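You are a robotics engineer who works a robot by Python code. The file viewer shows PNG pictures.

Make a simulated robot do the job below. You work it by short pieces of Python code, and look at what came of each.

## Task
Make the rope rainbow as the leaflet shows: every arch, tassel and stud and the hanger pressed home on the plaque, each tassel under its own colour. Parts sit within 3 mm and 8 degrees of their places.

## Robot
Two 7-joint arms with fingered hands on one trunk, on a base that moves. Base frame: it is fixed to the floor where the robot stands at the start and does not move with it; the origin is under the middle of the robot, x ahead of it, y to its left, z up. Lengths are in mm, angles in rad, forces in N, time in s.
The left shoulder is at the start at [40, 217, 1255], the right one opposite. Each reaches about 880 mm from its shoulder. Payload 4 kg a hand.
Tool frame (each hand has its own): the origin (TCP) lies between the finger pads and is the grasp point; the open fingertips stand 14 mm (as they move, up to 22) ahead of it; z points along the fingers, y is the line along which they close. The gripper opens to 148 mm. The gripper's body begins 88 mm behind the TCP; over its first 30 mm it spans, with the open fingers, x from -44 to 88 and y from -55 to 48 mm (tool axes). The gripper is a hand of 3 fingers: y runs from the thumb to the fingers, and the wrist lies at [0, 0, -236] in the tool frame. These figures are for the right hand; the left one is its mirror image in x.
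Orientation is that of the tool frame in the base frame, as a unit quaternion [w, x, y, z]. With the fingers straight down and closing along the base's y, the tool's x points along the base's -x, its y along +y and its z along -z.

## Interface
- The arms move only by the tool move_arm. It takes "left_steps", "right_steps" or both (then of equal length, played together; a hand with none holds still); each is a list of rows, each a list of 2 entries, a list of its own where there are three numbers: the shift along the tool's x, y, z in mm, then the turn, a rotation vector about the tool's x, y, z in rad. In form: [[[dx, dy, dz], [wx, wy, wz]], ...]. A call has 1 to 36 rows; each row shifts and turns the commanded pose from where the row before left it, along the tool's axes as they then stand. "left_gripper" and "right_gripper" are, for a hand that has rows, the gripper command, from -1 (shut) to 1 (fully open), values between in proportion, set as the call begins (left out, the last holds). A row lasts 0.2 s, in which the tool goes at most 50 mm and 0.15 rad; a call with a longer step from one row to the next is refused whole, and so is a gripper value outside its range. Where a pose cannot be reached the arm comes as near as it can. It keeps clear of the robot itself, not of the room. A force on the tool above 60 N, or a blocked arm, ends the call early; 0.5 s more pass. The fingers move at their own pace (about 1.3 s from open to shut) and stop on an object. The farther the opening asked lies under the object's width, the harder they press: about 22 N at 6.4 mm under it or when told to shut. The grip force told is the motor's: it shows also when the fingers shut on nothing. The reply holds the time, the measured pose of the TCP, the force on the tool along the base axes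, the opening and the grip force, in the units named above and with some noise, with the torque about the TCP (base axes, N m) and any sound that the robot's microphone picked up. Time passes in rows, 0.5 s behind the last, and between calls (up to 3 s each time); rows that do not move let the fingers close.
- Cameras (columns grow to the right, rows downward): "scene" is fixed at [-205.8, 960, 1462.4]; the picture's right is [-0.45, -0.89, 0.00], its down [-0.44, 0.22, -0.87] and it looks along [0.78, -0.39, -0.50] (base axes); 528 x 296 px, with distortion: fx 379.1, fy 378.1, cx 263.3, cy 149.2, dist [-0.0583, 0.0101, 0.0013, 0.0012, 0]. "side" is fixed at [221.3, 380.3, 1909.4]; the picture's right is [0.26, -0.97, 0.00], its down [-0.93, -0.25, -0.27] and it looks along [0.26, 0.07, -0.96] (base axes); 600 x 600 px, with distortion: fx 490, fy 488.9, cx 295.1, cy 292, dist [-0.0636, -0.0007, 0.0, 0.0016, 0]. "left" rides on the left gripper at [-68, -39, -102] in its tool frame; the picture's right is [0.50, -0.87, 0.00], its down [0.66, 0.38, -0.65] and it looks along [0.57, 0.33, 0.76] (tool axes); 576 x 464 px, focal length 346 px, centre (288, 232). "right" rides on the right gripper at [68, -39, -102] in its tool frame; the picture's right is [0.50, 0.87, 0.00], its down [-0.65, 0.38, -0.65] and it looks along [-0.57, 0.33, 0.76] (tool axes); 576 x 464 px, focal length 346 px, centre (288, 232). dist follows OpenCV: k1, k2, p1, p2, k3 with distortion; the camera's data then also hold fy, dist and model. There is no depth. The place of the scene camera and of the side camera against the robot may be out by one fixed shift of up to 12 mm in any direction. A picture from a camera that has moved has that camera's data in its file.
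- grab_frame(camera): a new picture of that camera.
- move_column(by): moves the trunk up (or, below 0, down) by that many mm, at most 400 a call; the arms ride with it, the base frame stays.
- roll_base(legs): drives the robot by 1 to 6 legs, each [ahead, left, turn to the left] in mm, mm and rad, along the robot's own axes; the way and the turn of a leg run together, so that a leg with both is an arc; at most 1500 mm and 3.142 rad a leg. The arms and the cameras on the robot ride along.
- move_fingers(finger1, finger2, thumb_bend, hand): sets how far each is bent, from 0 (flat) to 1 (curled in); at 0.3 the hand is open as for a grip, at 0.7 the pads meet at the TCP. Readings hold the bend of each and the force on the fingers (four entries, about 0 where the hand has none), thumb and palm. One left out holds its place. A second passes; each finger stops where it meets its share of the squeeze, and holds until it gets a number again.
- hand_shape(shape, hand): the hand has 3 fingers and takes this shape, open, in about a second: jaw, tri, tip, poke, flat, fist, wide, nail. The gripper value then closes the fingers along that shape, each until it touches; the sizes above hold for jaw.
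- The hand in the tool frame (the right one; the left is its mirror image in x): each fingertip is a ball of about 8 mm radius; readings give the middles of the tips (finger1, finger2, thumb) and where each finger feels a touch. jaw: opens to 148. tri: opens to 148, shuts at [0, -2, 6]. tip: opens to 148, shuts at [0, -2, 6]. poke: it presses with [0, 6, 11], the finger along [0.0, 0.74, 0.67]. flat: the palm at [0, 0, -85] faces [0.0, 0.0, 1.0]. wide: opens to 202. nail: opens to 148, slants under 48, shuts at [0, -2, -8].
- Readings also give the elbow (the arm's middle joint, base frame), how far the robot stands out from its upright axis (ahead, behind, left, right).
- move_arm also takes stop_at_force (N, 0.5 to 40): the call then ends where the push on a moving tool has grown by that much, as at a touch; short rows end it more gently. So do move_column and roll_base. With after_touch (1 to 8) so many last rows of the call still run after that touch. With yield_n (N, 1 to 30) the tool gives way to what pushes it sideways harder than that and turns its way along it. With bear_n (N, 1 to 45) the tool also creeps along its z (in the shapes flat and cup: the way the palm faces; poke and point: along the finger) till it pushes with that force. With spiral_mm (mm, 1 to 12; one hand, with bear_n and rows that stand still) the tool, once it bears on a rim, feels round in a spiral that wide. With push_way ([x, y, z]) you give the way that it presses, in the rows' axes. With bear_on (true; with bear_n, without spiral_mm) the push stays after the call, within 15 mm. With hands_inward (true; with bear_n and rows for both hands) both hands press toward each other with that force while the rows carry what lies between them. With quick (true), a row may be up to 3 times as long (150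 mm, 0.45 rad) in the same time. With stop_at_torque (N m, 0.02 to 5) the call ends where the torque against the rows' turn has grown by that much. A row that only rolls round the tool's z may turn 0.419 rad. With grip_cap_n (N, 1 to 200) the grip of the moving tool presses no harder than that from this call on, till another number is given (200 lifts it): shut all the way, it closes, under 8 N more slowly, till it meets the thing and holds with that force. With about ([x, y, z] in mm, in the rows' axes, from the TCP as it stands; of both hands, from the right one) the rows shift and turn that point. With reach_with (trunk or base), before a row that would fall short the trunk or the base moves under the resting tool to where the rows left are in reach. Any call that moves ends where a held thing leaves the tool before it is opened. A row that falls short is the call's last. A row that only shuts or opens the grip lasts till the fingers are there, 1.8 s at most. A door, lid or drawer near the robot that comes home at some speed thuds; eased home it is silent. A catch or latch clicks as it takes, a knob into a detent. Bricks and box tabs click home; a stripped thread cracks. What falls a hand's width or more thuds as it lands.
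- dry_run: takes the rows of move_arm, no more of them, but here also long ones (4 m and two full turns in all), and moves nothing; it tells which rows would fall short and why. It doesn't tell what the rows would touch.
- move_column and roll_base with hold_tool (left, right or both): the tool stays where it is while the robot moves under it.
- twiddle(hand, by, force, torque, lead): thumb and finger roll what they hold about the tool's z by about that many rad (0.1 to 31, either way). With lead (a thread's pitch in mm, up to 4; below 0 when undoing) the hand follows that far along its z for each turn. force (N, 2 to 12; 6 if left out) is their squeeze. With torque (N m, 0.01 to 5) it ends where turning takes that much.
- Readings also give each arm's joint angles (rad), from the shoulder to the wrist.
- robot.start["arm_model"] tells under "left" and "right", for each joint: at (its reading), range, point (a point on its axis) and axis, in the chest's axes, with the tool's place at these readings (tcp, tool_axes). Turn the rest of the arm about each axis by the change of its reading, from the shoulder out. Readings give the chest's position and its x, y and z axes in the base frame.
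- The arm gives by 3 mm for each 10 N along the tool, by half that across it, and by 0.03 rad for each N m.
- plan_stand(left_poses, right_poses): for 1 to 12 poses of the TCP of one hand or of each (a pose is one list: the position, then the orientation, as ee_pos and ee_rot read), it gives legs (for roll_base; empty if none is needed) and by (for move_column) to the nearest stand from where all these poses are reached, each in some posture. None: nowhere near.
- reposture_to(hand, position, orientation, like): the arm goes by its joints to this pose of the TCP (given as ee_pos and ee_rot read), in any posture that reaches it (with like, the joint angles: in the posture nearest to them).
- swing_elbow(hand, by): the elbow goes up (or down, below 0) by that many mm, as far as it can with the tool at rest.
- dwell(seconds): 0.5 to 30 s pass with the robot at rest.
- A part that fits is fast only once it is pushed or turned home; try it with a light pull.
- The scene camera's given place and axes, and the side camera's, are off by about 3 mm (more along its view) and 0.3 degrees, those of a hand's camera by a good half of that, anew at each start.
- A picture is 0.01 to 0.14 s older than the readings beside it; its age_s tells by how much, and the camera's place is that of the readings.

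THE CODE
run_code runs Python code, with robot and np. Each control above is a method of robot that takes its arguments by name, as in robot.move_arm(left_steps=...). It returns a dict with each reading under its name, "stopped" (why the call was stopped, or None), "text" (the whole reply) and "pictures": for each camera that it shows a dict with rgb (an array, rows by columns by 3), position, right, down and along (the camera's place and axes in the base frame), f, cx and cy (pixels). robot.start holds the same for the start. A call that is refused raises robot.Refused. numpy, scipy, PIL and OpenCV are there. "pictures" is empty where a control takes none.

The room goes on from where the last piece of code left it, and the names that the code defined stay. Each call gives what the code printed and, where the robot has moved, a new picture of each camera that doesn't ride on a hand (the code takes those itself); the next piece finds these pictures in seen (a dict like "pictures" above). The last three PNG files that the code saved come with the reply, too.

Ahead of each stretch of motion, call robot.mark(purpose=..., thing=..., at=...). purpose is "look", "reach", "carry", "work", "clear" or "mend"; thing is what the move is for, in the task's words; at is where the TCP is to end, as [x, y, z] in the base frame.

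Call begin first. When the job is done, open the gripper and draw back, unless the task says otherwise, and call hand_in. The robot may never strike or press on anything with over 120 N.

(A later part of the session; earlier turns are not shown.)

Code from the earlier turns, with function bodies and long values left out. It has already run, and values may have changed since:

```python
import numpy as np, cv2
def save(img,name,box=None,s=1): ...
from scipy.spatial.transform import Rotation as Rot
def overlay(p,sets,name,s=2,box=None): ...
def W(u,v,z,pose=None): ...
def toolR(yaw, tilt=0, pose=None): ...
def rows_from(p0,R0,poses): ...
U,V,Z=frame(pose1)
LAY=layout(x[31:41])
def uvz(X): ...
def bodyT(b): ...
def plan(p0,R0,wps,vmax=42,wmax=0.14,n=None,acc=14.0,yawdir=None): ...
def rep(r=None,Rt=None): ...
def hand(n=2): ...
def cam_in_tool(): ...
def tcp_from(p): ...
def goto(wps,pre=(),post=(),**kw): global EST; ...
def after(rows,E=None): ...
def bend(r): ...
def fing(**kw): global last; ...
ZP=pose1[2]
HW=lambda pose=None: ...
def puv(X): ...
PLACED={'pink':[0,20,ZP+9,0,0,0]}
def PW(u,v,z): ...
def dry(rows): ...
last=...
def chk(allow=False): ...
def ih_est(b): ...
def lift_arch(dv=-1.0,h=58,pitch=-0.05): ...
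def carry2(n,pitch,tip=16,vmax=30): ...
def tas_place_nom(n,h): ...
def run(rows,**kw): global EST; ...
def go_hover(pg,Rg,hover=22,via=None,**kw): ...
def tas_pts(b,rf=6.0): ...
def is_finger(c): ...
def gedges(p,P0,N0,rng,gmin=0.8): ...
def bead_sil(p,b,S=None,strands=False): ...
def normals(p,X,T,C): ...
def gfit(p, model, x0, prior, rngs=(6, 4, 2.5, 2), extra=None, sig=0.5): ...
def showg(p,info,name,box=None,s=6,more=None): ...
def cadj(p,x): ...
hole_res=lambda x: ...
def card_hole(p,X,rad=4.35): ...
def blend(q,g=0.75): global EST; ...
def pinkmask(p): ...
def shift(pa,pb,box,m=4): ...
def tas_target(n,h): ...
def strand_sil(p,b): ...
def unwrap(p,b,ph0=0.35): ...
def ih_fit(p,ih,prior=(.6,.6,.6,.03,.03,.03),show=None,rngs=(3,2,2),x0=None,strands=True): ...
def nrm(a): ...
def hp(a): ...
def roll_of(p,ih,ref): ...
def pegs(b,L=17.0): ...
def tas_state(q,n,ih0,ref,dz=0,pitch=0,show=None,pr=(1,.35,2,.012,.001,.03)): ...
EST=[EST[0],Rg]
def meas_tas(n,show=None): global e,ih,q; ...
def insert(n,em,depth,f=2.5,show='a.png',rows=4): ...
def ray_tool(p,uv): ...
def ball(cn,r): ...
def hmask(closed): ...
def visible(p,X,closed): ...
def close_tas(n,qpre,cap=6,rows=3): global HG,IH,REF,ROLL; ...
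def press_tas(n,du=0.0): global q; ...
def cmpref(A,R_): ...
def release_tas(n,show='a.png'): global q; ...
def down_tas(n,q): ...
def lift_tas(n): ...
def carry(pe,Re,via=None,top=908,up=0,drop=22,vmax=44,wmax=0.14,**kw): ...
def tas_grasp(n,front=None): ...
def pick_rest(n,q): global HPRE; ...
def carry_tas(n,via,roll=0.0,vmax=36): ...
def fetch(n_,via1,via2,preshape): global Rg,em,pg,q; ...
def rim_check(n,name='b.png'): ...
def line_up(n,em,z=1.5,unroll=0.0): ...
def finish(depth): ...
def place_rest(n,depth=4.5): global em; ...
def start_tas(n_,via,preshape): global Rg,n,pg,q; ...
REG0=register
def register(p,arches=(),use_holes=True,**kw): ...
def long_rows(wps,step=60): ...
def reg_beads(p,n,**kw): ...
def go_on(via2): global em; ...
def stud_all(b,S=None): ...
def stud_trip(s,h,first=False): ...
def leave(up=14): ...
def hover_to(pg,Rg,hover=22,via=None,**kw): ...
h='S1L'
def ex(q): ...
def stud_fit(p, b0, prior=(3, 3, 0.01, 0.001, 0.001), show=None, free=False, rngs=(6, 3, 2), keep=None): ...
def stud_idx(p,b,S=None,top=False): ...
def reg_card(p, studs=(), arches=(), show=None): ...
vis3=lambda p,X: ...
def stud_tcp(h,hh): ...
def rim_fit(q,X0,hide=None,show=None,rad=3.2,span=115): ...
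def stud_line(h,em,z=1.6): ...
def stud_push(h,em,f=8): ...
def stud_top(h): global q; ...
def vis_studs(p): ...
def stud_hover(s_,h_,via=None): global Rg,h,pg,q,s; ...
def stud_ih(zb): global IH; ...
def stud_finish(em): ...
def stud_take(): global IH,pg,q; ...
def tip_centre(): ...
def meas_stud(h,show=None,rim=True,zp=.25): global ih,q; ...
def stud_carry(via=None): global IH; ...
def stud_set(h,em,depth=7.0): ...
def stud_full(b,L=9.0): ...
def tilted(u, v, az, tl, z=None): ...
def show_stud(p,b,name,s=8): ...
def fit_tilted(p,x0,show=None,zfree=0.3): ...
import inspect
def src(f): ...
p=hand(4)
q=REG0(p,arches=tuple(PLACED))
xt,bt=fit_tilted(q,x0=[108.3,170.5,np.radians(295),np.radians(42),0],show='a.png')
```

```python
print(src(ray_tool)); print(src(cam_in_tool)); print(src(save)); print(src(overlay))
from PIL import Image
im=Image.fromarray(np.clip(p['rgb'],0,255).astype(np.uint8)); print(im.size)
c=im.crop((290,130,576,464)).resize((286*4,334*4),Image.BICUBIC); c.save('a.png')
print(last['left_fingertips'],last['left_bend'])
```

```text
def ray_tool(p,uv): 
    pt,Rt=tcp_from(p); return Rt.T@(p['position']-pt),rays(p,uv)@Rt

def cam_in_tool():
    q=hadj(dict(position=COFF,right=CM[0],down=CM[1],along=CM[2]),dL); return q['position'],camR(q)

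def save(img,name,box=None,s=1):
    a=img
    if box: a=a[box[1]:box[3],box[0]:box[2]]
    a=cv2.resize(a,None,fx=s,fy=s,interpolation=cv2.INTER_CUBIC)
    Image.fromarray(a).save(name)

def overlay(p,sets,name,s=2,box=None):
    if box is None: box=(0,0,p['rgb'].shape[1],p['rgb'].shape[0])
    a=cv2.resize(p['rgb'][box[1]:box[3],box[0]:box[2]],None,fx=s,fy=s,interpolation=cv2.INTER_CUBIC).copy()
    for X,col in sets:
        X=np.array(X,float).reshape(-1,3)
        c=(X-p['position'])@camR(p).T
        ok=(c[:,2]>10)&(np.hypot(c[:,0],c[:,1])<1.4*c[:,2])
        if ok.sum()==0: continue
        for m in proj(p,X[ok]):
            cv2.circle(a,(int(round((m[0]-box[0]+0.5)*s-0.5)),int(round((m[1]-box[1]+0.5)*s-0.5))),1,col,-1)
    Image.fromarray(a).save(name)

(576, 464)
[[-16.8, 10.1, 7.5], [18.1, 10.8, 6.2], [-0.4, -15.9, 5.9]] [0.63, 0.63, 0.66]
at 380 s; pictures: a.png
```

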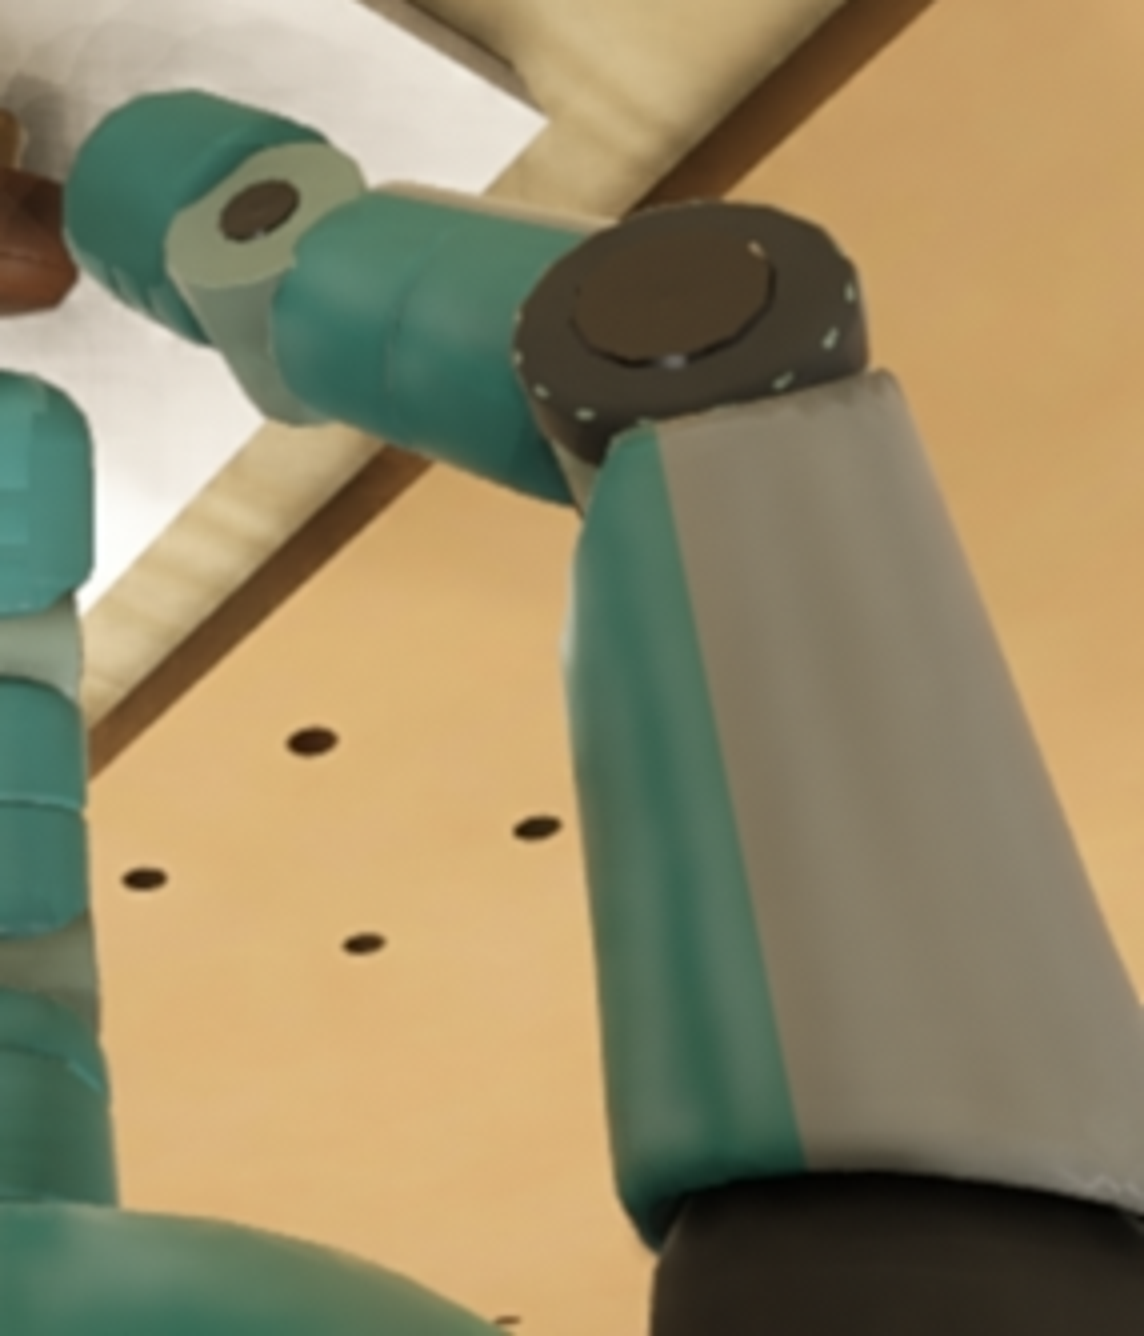

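```python
def onplane(uv,n,d):
    o,r=ray_tool(p,np.array(uv,float).reshape(-1,2)); t=(d-o@n)/(r@n); return o+r*t[:,None]
pts=[(355,182.5),(458,203.7),(290+168/4,130+255/4),(290+360/4,130+175/4),(290+515/4,130+345/4),(290+858/4,130+270/4)]
for w in (9,11): print(w,onplane(pts,np.array([-1.,0,0]),w).round(1))
# f1: radial dir, side normal
e=np.array([-.866,.5,0]); n=np.array([-.5,-.866,0])
for w in (9,11):
    X=onplane([(407/2,324/2),(252/2,410/2)],n,w); print(w,np.c_[X@e,X[:,2]].round(1))
# outline of thumb tip on mid plane
X=onplane([(290+65/4,130+200/4),(290+190/4,130+90/4),(290+130/4,130+100/4),(290+320/4,130+140/4)],np.array([-1.,0,0]),6); print(X.round(1))
```

```text
9 [[ -9.  -27.9 -15. ]
 [ -9.  -49.1 -40. ]
 [ -9.  -20.3 -15.4]
 [ -9.  -35.6 -16.2]
 [ -9.  -40.4 -39.1]
 [ -9.  -57.4 -43.4]]
11 [[-11.  -28.3 -18. ]
 [-11.  -48.7 -42.2]
 [-11.  -20.9 -18.4]
 [-11.  -35.7 -19.2]
 [-11.  -40.3 -41.3]
 [-11.  -56.8 -45.5]]
9 [[ 35.5  -9.7]
 [ 48.1 -40.2]]
11 [[ 35.6 -12.8]
 [ 47.8 -42.3]]
[[ -6.  -10.6   4.1]
 [ -6.  -24.   12.3]
 [ -6.  -18.1  15.8]
 [ -6.  -33.4  -4.9]]
at 380 s; pictures: none, as the robot has not moved
```

```python
def fingers_model(r1,r2,rt):
    out=[]
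    for e,r in(((-.866,.5),r1),((.866,.5),r2),((0,-1),rt)):
        J=np.array([[r,6.5],[r+16,-12],[r+32,-41],[45,-100]]); P=np.concatenate([np.linspace(a,b,8) for a,b in zip(J[:-1],J[1:])])
        out.append(np.c_[P[:,0]*e[0],P[:,0]*e[1],P[:,1]])
    return out
aa=np.radians(np.linspace(0,180,361)); ARC=np.array([PW(134*np.cos(a),20+134*np.sin(a),857) for a in aa])
def clear(pg,Rg,r):
    o=[]
    for F in fingers_model(*r):
        X=F@Rg.T+pg; o.append(((np.linalg.norm(X[:,None]-ARC[None],axis=2).min()-9-8.5).round(1),(X[:,2].min()-8-ZP).round(1)))
    return o
t,Rm=bodyT(bt); ax=Rm[:,2]; az=np.degrees(xt[2])
for tl in(22,26,30,34):
  for y0 in(3,5,7):
    Rg=toolR(az,tl); pg=t+7.5*ax-Rg@[0,y0,6.3]
    rc=y0/2+np.sqrt(18.5**2-.75*y0**2)
    print(tl,y0,round(rc,1),'open',np.array(clear(pg,Rg,(rc+3,rc+3,18.5-y0+3))).ravel(),'shut',np.array(clear(pg,Rg,(rc,rc,18.5-y0))).ravel())
Rg=toolR(az,30); pg=t+7.5*ax-Rg@[0,5,6.3]
print(uvz(pg)); print(dry(long_rows([(EST[0]+[0,0,14],EST[1]),(pg+20*ax,Rg),(pg,Rg),(pg+[0,0,25],Rg),(PW(*LAY[h],ZP+30),toolR(az,-12)),(PW(*LAY[h],ZP+14),toolR(az,-12)),(PW(*LAY[h],ZP+30),toolR(az,0))])))
```

```text
22 3 19.8 open [-2.2  1.2 42.6  1.2 40.8 12.4] shut [ 0.1  1.7 40.9  1.7 39.  11.3]
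22 5 20.5 open [-1.5  1.8 43.8  1.8 40.8 12.4] shut [ 0.7  2.4 42.1  2.4 39.  11.3]
22 7 21.0 open [-0.7  2.5 44.9  2.5 40.8 12.4] shut [ 1.5  3.  43.2  3.  39.  11.3]
26 3 19.8 open [-3.5  0.6 42.7  0.6 40.8 13.8] shut [-1.4  1.3 40.9  1.3 39.  12.4]
26 5 20.5 open [-2.8  1.4 43.9  1.4 40.8 13.8] shut [-0.6  2.  42.1  2.  39.  12.4]
26 7 21.0 open [-1.9  2.1 45.   2.1 40.8 13.8] shut [ 0.3  2.8 43.3  2.8 39.  12.4]
30 3 19.8 open [-4.9  0.1 42.8  0.1 40.7 15.1] shut [-2.8  0.9 41.1  0.9 38.9 13.6]
30 5 20.5 open [-4.1  1.  44.   1.  40.7 15.1] shut [-2.   1.7 42.2  1.7 38.9 13.6]
30 7 21.0 open [-3.1  1.8 45.   1.8 40.7 15.1] shut [-1.1  2.6 43.3  2.6 38.9 13.6]
34 3 19.8 open [-6.5 -0.4 43.  -0.4 40.6 16.4] shut [-4.2  0.5 41.2  0.5 38.8 14.7]
34 5 20.5 open [-5.6  0.6 44.1  0.6 40.6 16.4] shut [-3.4  1.4 42.3  1.4 38.8 14.7]
34 7 21.0 open [-4.6  1.6 45.1  1.6 40.6 16.4] shut [-2.4  2.4 43.4  2.4 38.8 14.7]
[109.821 167.431 868.639]
every row is in reach
at 380 s; pictures: scene, side
```

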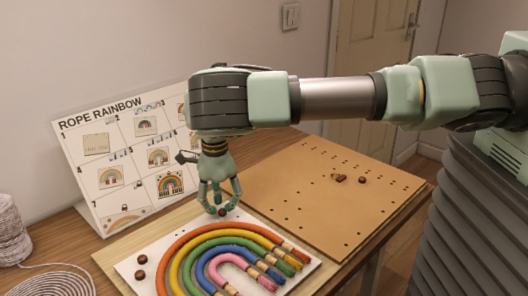

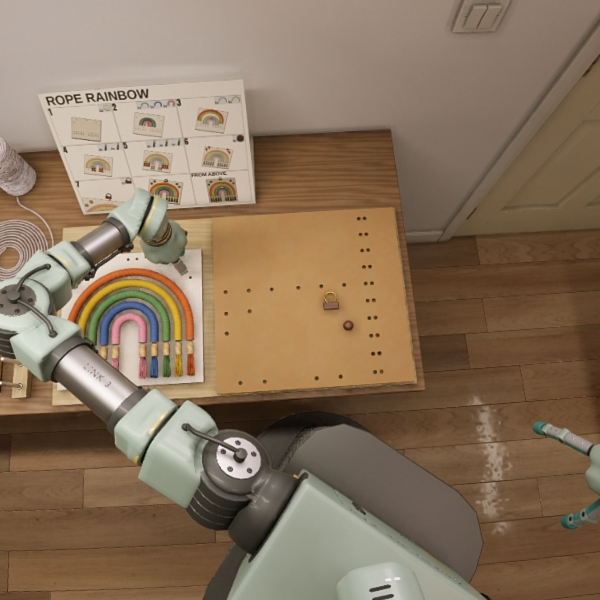

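```python
from scipy.optimize import minimize, differential_evolution
EE=np.array([[-.866,.5,0],[.866,.5,0],[0,-1,0]])
def Rhand(yaw,ta,tl):
    a=np.radians(ta); rv=(-np.sin(a)*U+np.cos(a)*V)*np.radians(tl); return Rot.from_rotvec(rv).as_matrix()@toolR(yaw)
def contact(pg,Rg,t,ax,RC=18.7):
    r=[];hh=[];d=[]
    for e in EE:
        o=pg+Rg@[0,0,6.3]-t; w=Rg@e; op=o-(o@ax)*ax; wp=w-(w@ax)*ax
        A=wp@wp;B=op@wp;C=op@op-RC**2; ri=(-B+np.sqrt(max(B*B-A*C,0)))/A; r.append(ri); X=o+w*ri; hh.append(X@ax); d.append((X-(X@ax)*ax)/RC)
    ang=[np.degrees(np.arccos(np.clip(d[i]@d[(i+1)%3],-1,1))) for i in range(3)]
    return np.array(r),np.array(hh),np.array(ang)
ARCs=ARC[(aa>0.4)&(aa<1.6)][::2]
def clear2(pg,Rg,r):
    X=np.concatenate(fingers_model(*r))@Rg.T+pg
    return np.linalg.norm(X[:,None]-ARCs[None],axis=2).min()-17.5,X[:,2].min()-8-ZP
def ev(x):
    Rg=Rhand(*x[:3]); pg=t+x[3]*ax-Rg@[x[4],x[5],6.3]; r,hh,ang=contact(pg,Rg,t,ax); ca,cp=clear2(pg,Rg,r+2.5)
    mis=np.degrees(np.arccos(-Rg[:,2]@ax))
    m=np.array([(ca-0.5)/1.5,(cp+0.3),hh.min()-2.5,(10-hh.max()),(170-ang.max())/10 if abs(ang.sum()-360)<1 else -5,(22-mis)/5,(r.min()-9.5)])
    return m,(Rg,pg,r,hh,ang,ca,cp,mis)
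for yr in((140,215),(215,270),(270,345),(345,440)):
    o=differential_evolution(lambda x:-ev(x)[0].min(),[yr,(250,360),(15,45),(4,9),(-6,6),(-7,7)],seed=1,maxiter=60,popsize=14,tol=1e-3,polish=False)
    m,i=ev(o.x); print(o.x.round(1),'score',-o.fun.round(2),'r',i[2].round(1),'h',i[3].round(1),'ang',i[4].round(0),'arch',i[5].round(1),'plq',i[6].round(1),'mis',i[7].round(1))
```

```text
[164.7 296.7  27.7   8.2   6.   -4.4] score 0.95 r [11.9 20.4 22.2] h [3.5 9.  9. ] ang [ 96. 161. 104.] arch 1.9 plq 0.6 mis 14.4
[270.  285.7  26.8   6.6  -6.    7. ] score 0.65 r [27.1 14.9 11.1] h [5.7 9.3 3.4] ang [158.  71. 130.] arch 1.5 plq 0.4 mis 15.4
[276.1 295.5  27.1   8.   -5.9   7. ] score 1.1 r [27.1 14.8 11.3] h [8.9 8.9 3.6] ang [159.  72. 129.] arch 2.2 plq 0.8 mis 14.9
[398.4 295.7  27.6   8.1  -4.2  -7. ] score 1.04 r [17.  11.7 25.2] h [8.9 3.5 8.9] ang [ 81. 119. 160.] arch 2.1 plq 0.7 mis 14.4
at 380 s; pictures: none, as the robot has not moved
```

```python
def ev(x,op=3.0):
    Rg=Rhand(*x[:3]); pg=t+x[3]*ax-Rg@[x[4],x[5],6.3]; r,hh,ang=contact(pg,Rg,t,ax); ca,cp=clear2(pg,Rg,r+op)
    mis=np.degrees(np.arccos(-Rg[:,2]@ax))
    m=np.array([(ca-0.5)/2,(cp+0.5),hh.min()-2.0,(11-hh.max()),(175-ang.max())/10 if abs(ang.sum()-360)<1 else -5,(35-mis)/5,(r[0]+r[1])/2-7.0,min(r)-4])
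    return m,(Rg,pg,r,hh,ang,ca,cp,mis)
for yr in((150,180),(180,230),(230,300),(300,360),(360,410)):
    o=differential_evolution(lambda x:-ev(x)[0].min(),[yr,(250,360),(8,45),(4,9),(-12,12),(-14,9)],seed=1,maxiter=90,popsize=14,tol=1e-3,polish=False)
    m,i=ev(o.x); print(o.x.round(1),'score',-o.fun.round(2),'r',i[2].round(1),'h',i[3].round(1),'ang',i[4].round(0),'arch',i[5].round(1),'plq',i[6].round(1),'mis',i[7].round(1))
for yaw in(202,382):
  for tl in(15,20,25,30):
    m,i=ev([yaw,292,tl,7,0,-11.5]); print(yaw,tl,'r',i[2].round(1),'h',i[3].round(1),'ang',i[4].round(0),'arch',i[5].round(1),'plq',i[6].round(1),'mis',i[7].round(1))
```

```text
[150.  297.7  22.    8.1  10.7   5.2] score 1.62 r [ 9.8 30.6 10.2] h [3.6 9.4 9.4] ang [149. 159.  52.] arch 3.7 plq 1.1 mis 20.0
[182.  305.2  18.2   8.    0.1 -13.3] score 1.5 r [ 8.8  8.2 32. ] h [3.5 9.5 9.5] ang [ 42. 160. 158.] arch 3.5 plq 1.0 mis 24.4
[268.4 297.9  20.    7.8 -11.3   6.4] score 1.7 r [31.8  8.4  9. ] h [9.3 9.3 3.7] ang [158.  44. 158.] arch 3.9 plq 1.2 mis 22.0
[302.8 305.7  17.6   7.9  11.8   6.6] score 1.53 r [ 7.9 32.3  8.6] h [9.5 9.5 3.5] ang [160. 160.  41.] arch 3.6 plq 1.0 mis 25.0
[388.4 297.9  20.    7.8   0.1 -13. ] score 1.7 r [ 8.4  9.  31.8] h [9.3 3.7 9.3] ang [ 44. 158. 158.] arch 3.9 plq 1.2 mis 22.0
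202 15 r [10.6 10.6 30.2] h [ 2.9 11.2  6.9] ang [ 52. 154. 154.] arch -0.7 plq 0.9 mis 26.8
202 20 r [10.4 10.4 30.2] h [ 3.7 10.4  6.9] ang [ 53. 153. 153.] arch -2.6 plq -0.0 mis 21.8
202 25 r [10.3 10.3 30.2] h [4.5 9.6 6.9] ang [ 54. 153. 153.] arch -4.7 plq -0.9 mis 16.8
202 30 r [10.2 10.2 30.2] h [5.2 8.8 6.9] ang [ 55. 153. 153.] arch -6.5 plq -1.7 mis 11.8
382 15 r [10.6 10.6 30.2] h [11.1  2.8  7.1] ang [ 52. 154. 154.] arch 5.6 plq 0.9 mis 26.8
382 20 r [10.4 10.4 30.2] h [10.3  3.6  7.1] ang [ 53. 153. 153.] arch 4.9 plq -0.0 mis 21.8
382 25 r [10.3 10.3 30.2] h [9.5 4.4 7.1] ang [ 54. 153. 153.] arch 4.2 plq -0.9 mis 16.8
382 30 r [10.2 10.2 30.2] h [8.8 5.2 7.1] ang [ 55. 153. 153.] arch 3.4 plq -1.7 mis 11.8
at 380 s; pictures: none, as the robot has not moved
```

```python
xg=[268.4,297.9,20.,7.8,-10.9,6.3]
m,i=ev(xg); Rg,pg=i[0],i[1]; print(m.round(1),i[2:],uvz(pg))
ph=pg+20*ax
wps=[(EST[0]+[0,0,9],EST[1]),(ph+[0,0,3],Rg),(ph,Rg)]
rows=plan(EST[0],EST[1],wps,vmax=25,wmax=0.12)
def stud_clear(pt,Rt,r,b):
    t_,R_=bodyT(b); X=(np.concatenate(fingers_model(*r))@Rt.T+pt-t_)@R_
    dr=np.hypot(X[:,0],X[:,1])-11; dz=np.maximum(X[:,2]-12,-X[:,2]); return (np.hypot(np.maximum(dr,0),np.maximum(dz,0))-8).min()
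for k in range(len(rows)):
    E=after(rows[:k+1]); print(uvz(E[0]).round(1),np.round(clear2(*E,(20,21,16)),1),stud_clear(*E,(20,21,16),bt).round(1))
for d in (20,15,10,5,0): print(d,np.round(clear2(pg+d*ax,Rg,(35,12,12)),1),stud_clear(pg+d*ax,Rg,(35,12,12),bt).round(1))
print(dry(rows+rows_from(ph,Rg,[(pg,Rg)])))
```

```text
[ 1.7  1.5  1.5  1.6  1.8  2.6 13.2  5. ] (array([31.342,  8.983,  9.494]), array([9.193, 9.382, 3.491]), array([157.277,  46.889, 155.834]), np.float64(3.959317202624149), np.float64(1.0498709782855258), np.float64(21.9876395119695)) [122.416 170.233 866.867]
[107.7 174.3 891. ] [31.1 28.2] 13.4
[109.3 172.8 890.9] [30. 27.] 12.4
[114.3 168.7 890.5] [28.1 25.1] 8.8
[120.5 163.6 889.4] [26.1 22.8] 7.9
[125.6 159.4 887.4] [23.7 19.8] 10.1
[127.2 158.  885.5] [21.8 17.2] 10.6
[127.4 157.9 881.8] [18.9 13.3] 7.7
20 [ 9. 16.] 6.2
15 [ 7.6 12.2] 3.0
10 [6.2 8.5] 1.6
5 [4.9 4.8] 1.6
0 [3.6 1. ] 1.6
every row is in reach
at 380 s; pictures: scene, side
```

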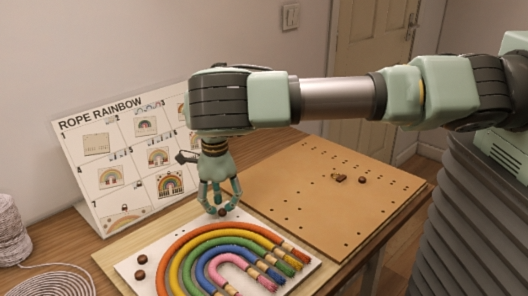

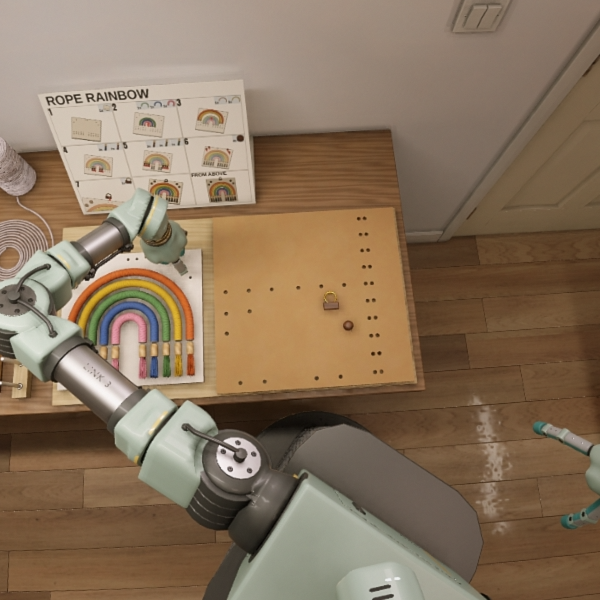

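```python
robot.mark(purpose='mend',thing='stud',at=[float(a) for a in pg])
run(rows); chk(); rep(Rt=Rg)
fing(finger1=bend(35.5),finger2=bend(13.5),thumb_bend=bend(13.5)); rep()
p=hand(4); q=REG0(p,arches=tuple(PLACED)); blend(q,0.9)
show_stud(q,bt,'b.png'); overlay(q,[(HW(),(0,255,0))],'c.png',s=2)
```

```text
t 381.7 stop None uvz [126.75 157.94 881.3 ] F [0.  0.1 0.7] M [-0.01  0.03  0.  ] gap 17.0 grip 0.0 rot [-0.001  0.    -0.006]
    left_bend: [0.63, 0.63, 0.66]
    left_finger forces: [0.1, 0.0, 0.1, 0.0, 0.0, 0.1]
    left_fingertips: [[-18.3, 11.1, 6.1], [18.1, 10.8, 6.2], [-0.4, -15.9, 5.9]]
    left_joint angles: [0.798, 1.672, -1.374, 2.059, -2.548, 1.265, 0.927]
    left joints allow a turn about the tool's z of: [4.014, -2.094]
t 382.9 stop None uvz [127.19 157.69 881.2 ] F [-0.6 -0.5 -0.4] M [0.   0.01 0.02] gap 27.1 grip 0.1 
    left_mean force: [-0.15, -0.25, -0.1]
    left_bend: [0.56, 0.67, 0.67]
    left_finger forces: [0.0, 0.1, 0.0, 0.0, 0.0, 0.0]
    left_fingertips: [[-28.9, 17.4, 6.0], [12.3, 5.9, 5.8], [0.2, -14.1, 5.6]]
    left_joint angles: [0.796, 1.67, -1.374, 2.061, -2.548, 1.267, 0.925]
reg n [5, 9, 33] 0 med 0.27 d [0.94 0.62 0.6 ] [ 0.    -0.001  0.   ] sd [0.28 0.42 0.3 ] tcp [127.06 158.79 882.17] est [127.36 157.86 881.78]
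at 383 s; pictures: scene, side, b.png, c.png
```

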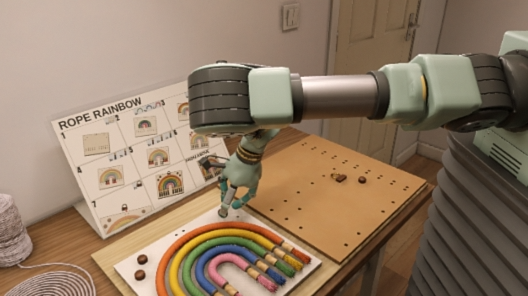

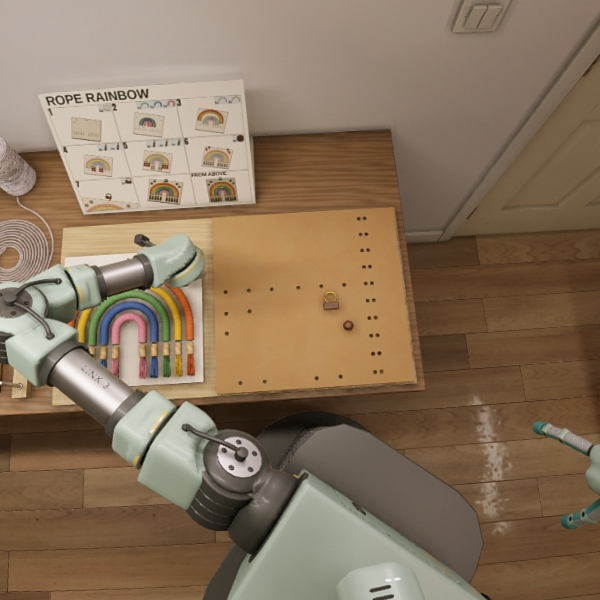

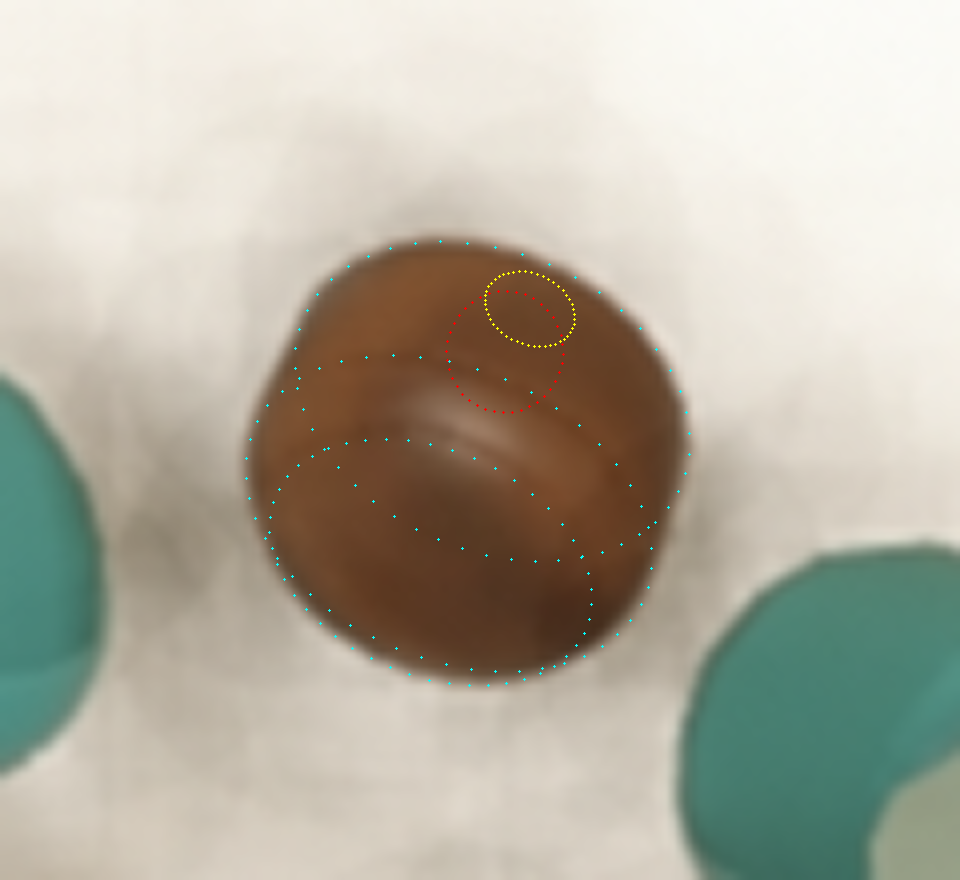

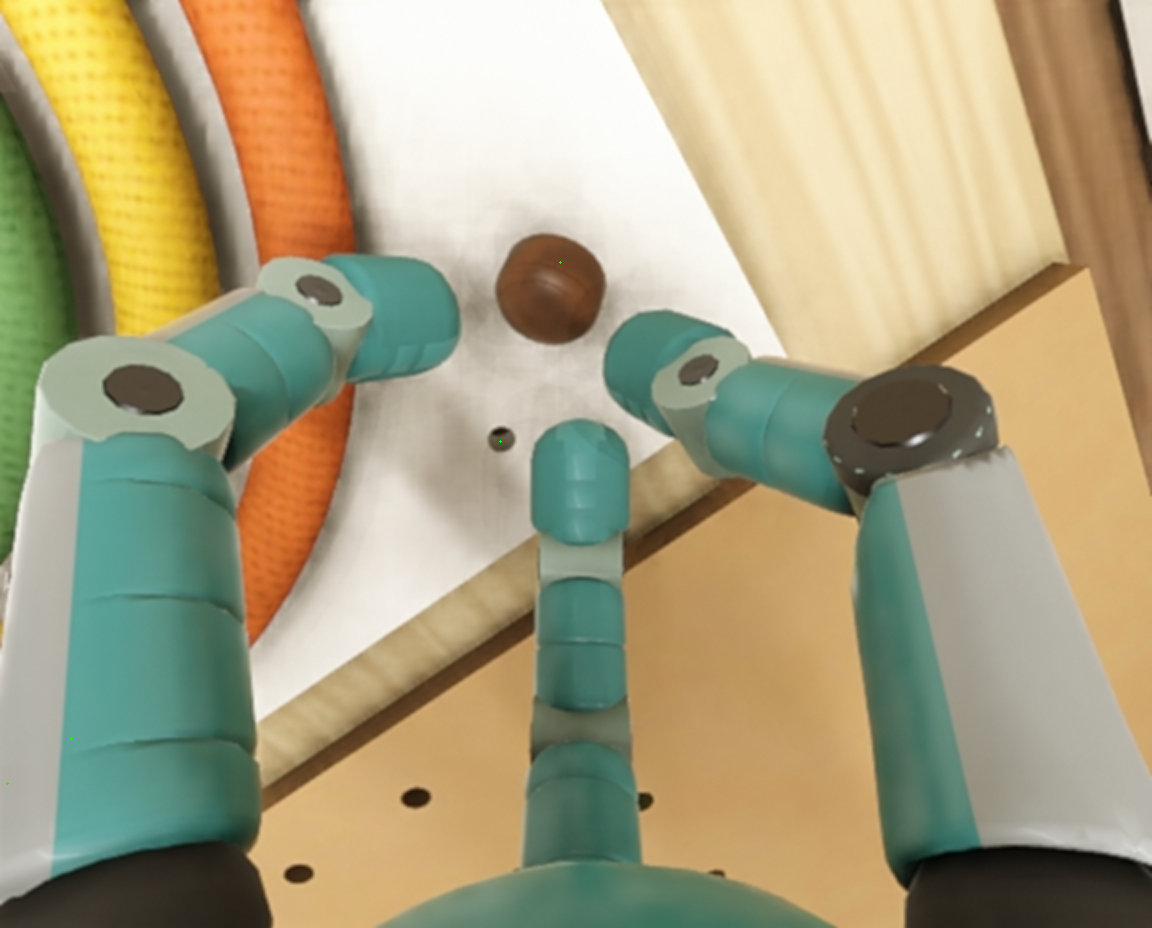

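```python
def tips_on_stud(q,b):
    pt,Rt=tcp_from(q); t_,R_=bodyT(b); X=np.array(last['left_fingertips'])@Rt.T+pt; Y=(X-t_)@R_
    print('tips: radial',np.hypot(Y[:,0],Y[:,1]).round(1),'height',Y[:,2].round(1),'over plaque',(X[:,2]-8-ZP).round(1))
goto([(pg+0.4*ax,Rg)],n=5,stop_at_force=2.5); rep(Rt=Rg)
p=hand(4); q=REG0(p,arches=tuple(PLACED)); blend(q,0.9)
x2,b2=fit_tilted(q,x0=xt,show='a.png'); tips_on_stud(q,b2)
print(contact(*tcp_from(q),bodyT(b2)[0],bodyT(b2)[1][:,2]))
show_stud(q,b2,'b.png'); overlay(q,[(HW(),(0,255,0))],'c.png',s=2)
```

```text
t 384.4 stop None uvz [123.33 169.26 866.6 ] F [ 0.7 -0.8  0.2] M [-0.02  0.01 -0.02] gap 28.7 grip 0.0 rot [-0.007  0.001  0.003]
    left_bend: [0.55, 0.67, 0.67]
    left_finger forces: [0.1, 0.1, 0.0, 0.0, 0.0, 0.1]
    left_fingertips: [[-31.6, 18.4, 5.9], [12.3, 5.9, 5.8], [0.2, -14.1, 5.6]]
    left_joint angles: [0.784, 1.637, -1.386, 1.993, -2.539, 1.225, 0.929]
    left joints allow a turn about the tool's z of: [3.84, -2.094]
reg n [1, 26] 0 med 0.12 d [ 0.15  1.34 -0.41] [ 0. -0. -0.] sd [0.31 0.44 0.53] tcp [123.19 169.9  866.84] est [122.52 169.98 867.17]
u,v [108.25 171.24] az 291.9 tilt 42.0 dz -0.44 sd [0.126 0.096 0.025 0.016 0.253] 52 0.3
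tips: radial [23.3 23.8 22.7] height [10.7 11.5  3. ] over plaque [5.1 1.4 9.5]
(array([31.889,  7.979,  9.214]), array([9.923, 9.735, 4.13 ]), array([155.32 ,  43.333, 161.348]))
at 384 s; pictures: scene, side, a.png, b.png, c.png
```

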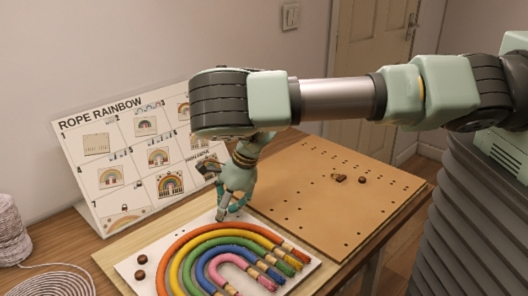

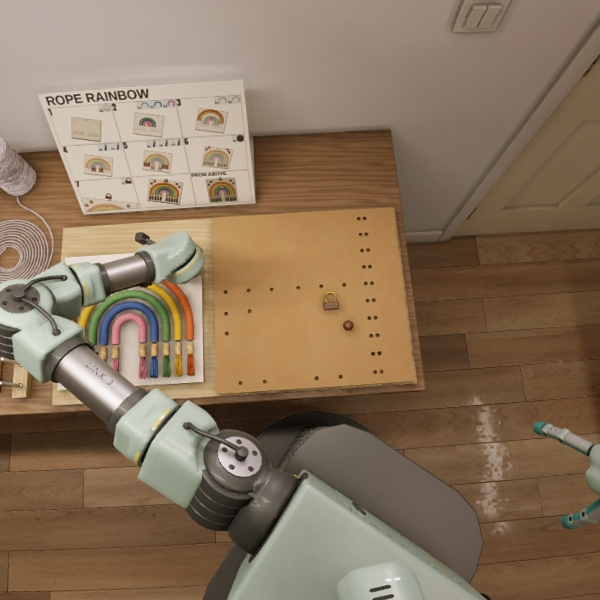

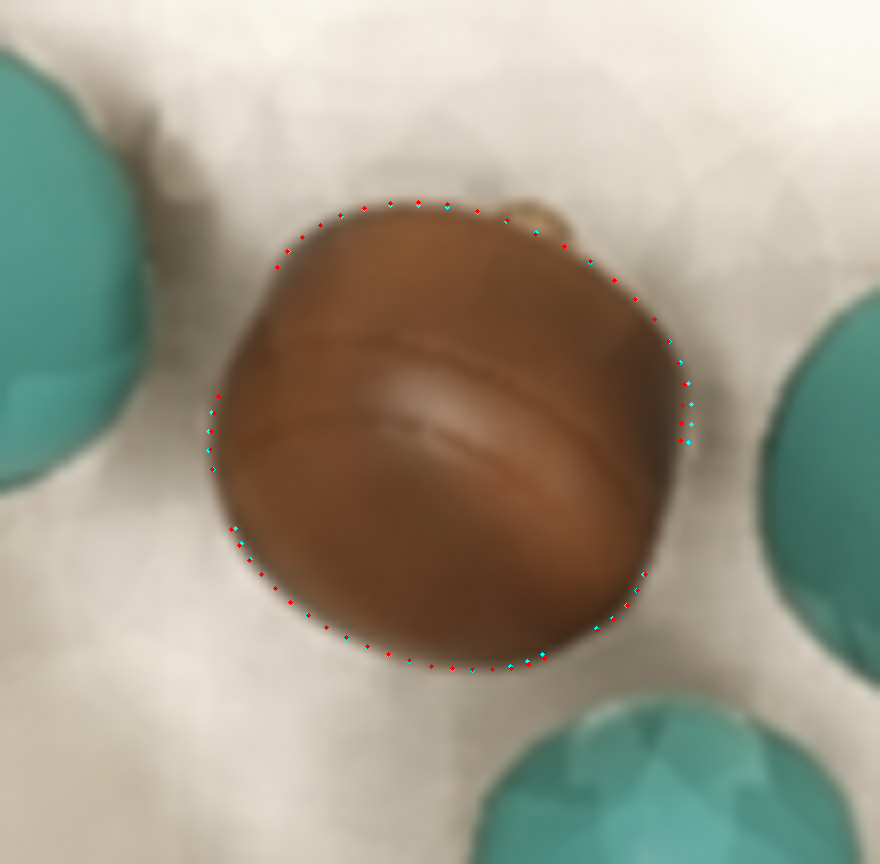

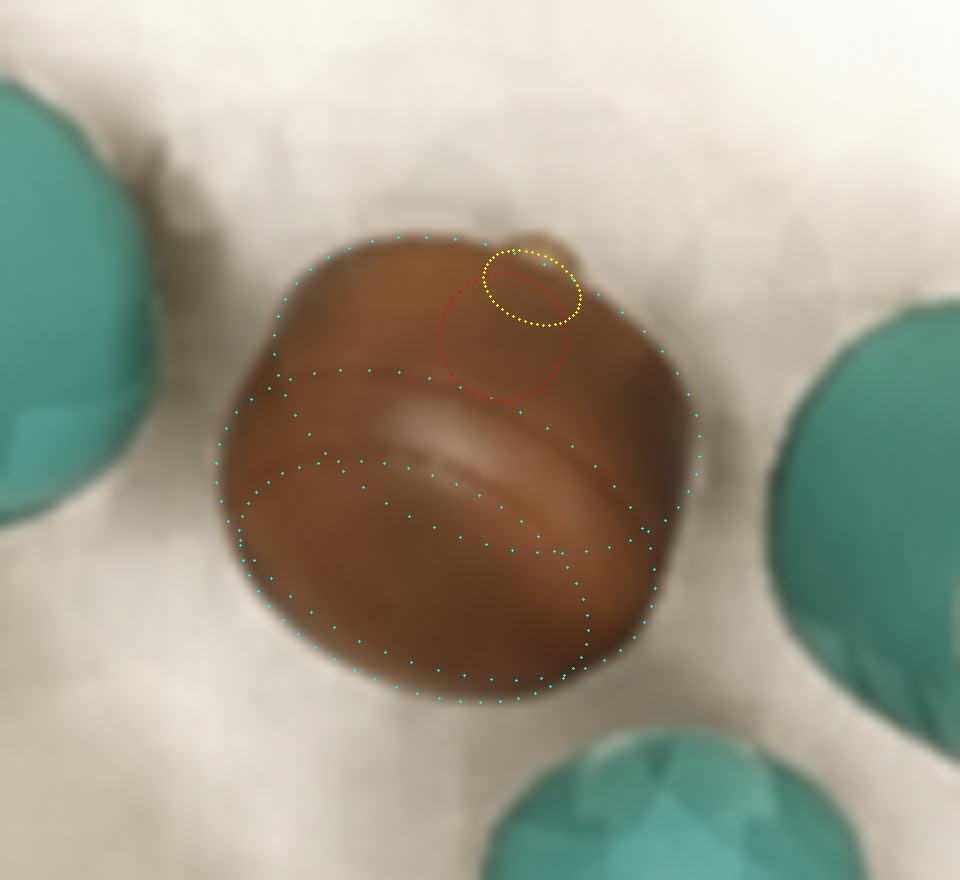

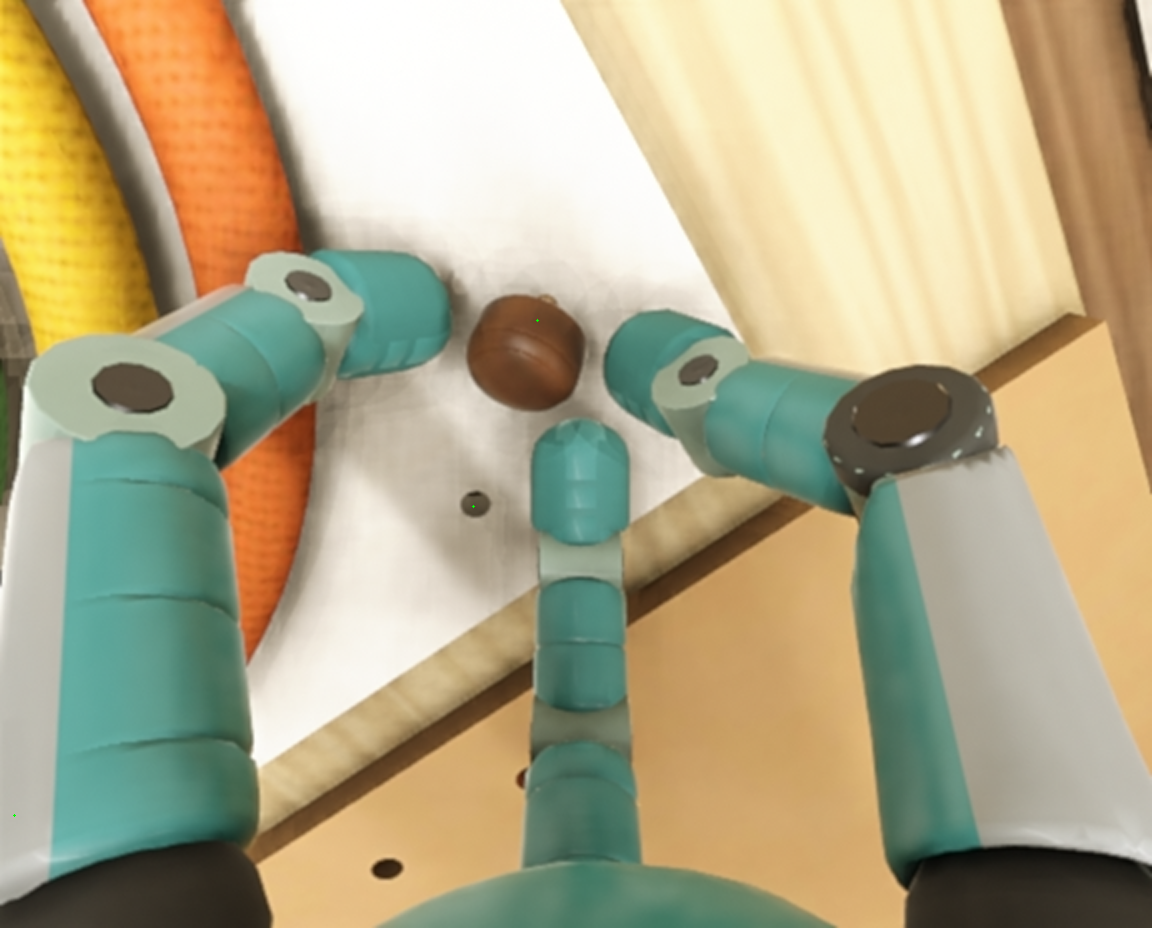

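```python
goto([(W(122.0,171.2,866.3),Rg)],n=2,stop_at_force=2.5,grip_cap_n=9); rep(Rt=Rg)
fing(finger1=bend(24),finger2=0.696,thumb_bend=0.696); rep()
p=hand(4); q=REG0(p,arches=tuple(PLACED)); blend(q,0.9)
x2,b2=fit_tilted(q,x0=x2,show='a.png',zfree=0.8); tips_on_stud(q,b2)
show_stud(q,b2,'b.png'); overlay(q,[(HW(),(0,255,0))],'c.png',s=2)
```

```text
t 385.4 stop None uvz [122.18 171.77 866.  ] F [0.3 0.2 0.5] M [-0.06 -0.01  0.03] gap 28.7 grip 0.0 rot [0.005 0.002 0.001]
    left_bend: [0.55, 0.67, 0.67]
    left_finger forces: [0.0, 0.1, 0.0, 0.1, 0.0, 0.1]
    left_fingertips: [[-31.6, 18.4, 5.9], [12.3, 5.9, 5.8], [0.2, -14.1, 5.6]]
    left_joint angles: [0.78, 1.639, -1.388, 1.991, -2.546, 1.216, 0.935]
    left joints allow a turn about the tool's z of: [3.84, -2.094]
t 386.8 stop None uvz [122.69 172.02 866.2 ] F [0.1 0.3 1. ] M [ 0.03 -0.03  0.02] gap 17.7 grip 3.7 
    left_mean force: [-0.07, 0.1, 0.03]
    left_bend: [0.6, 0.69, 0.69]
    left_finger forces: [3.5, 2.1, 0.0, 0.0, 1.7, 0.1]
    left_fingertips: [[-21.4, 13.1, 5.7], [9.1, 4.8, 5.9], [0.2, -10.8, 6.6]]
    left_touch: [[-17.4, 10.5, 7.0], [3.0, 4.4, 7.6], [-4.3, -5.0, 6.6]]
    left_joint angles: [0.782, 1.637, -1.388, 1.99, -2.545, 1.218, 0.934]
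reg n [6, 22] 0 med 0.17 d [-0.22  0.05  1.28] [-0.  0. -0.] sd [0.26 0.4  0.36] tcp [122.58 171.51 866.49] est [122.  171.2 866.3]
u,v [110.67 172.58] az 314.6 tilt 44.4 dz -1.35 sd [0.257 0.155 0.035 0.017 0.624] 29 0.2
tips: radial [16.4 14.7 17.3] height [ 5.1 14.   6.5] over plaque [4.6 1.8 7.3]
at 387 s; pictures: scene, side, a.png, b.png, c.png
```

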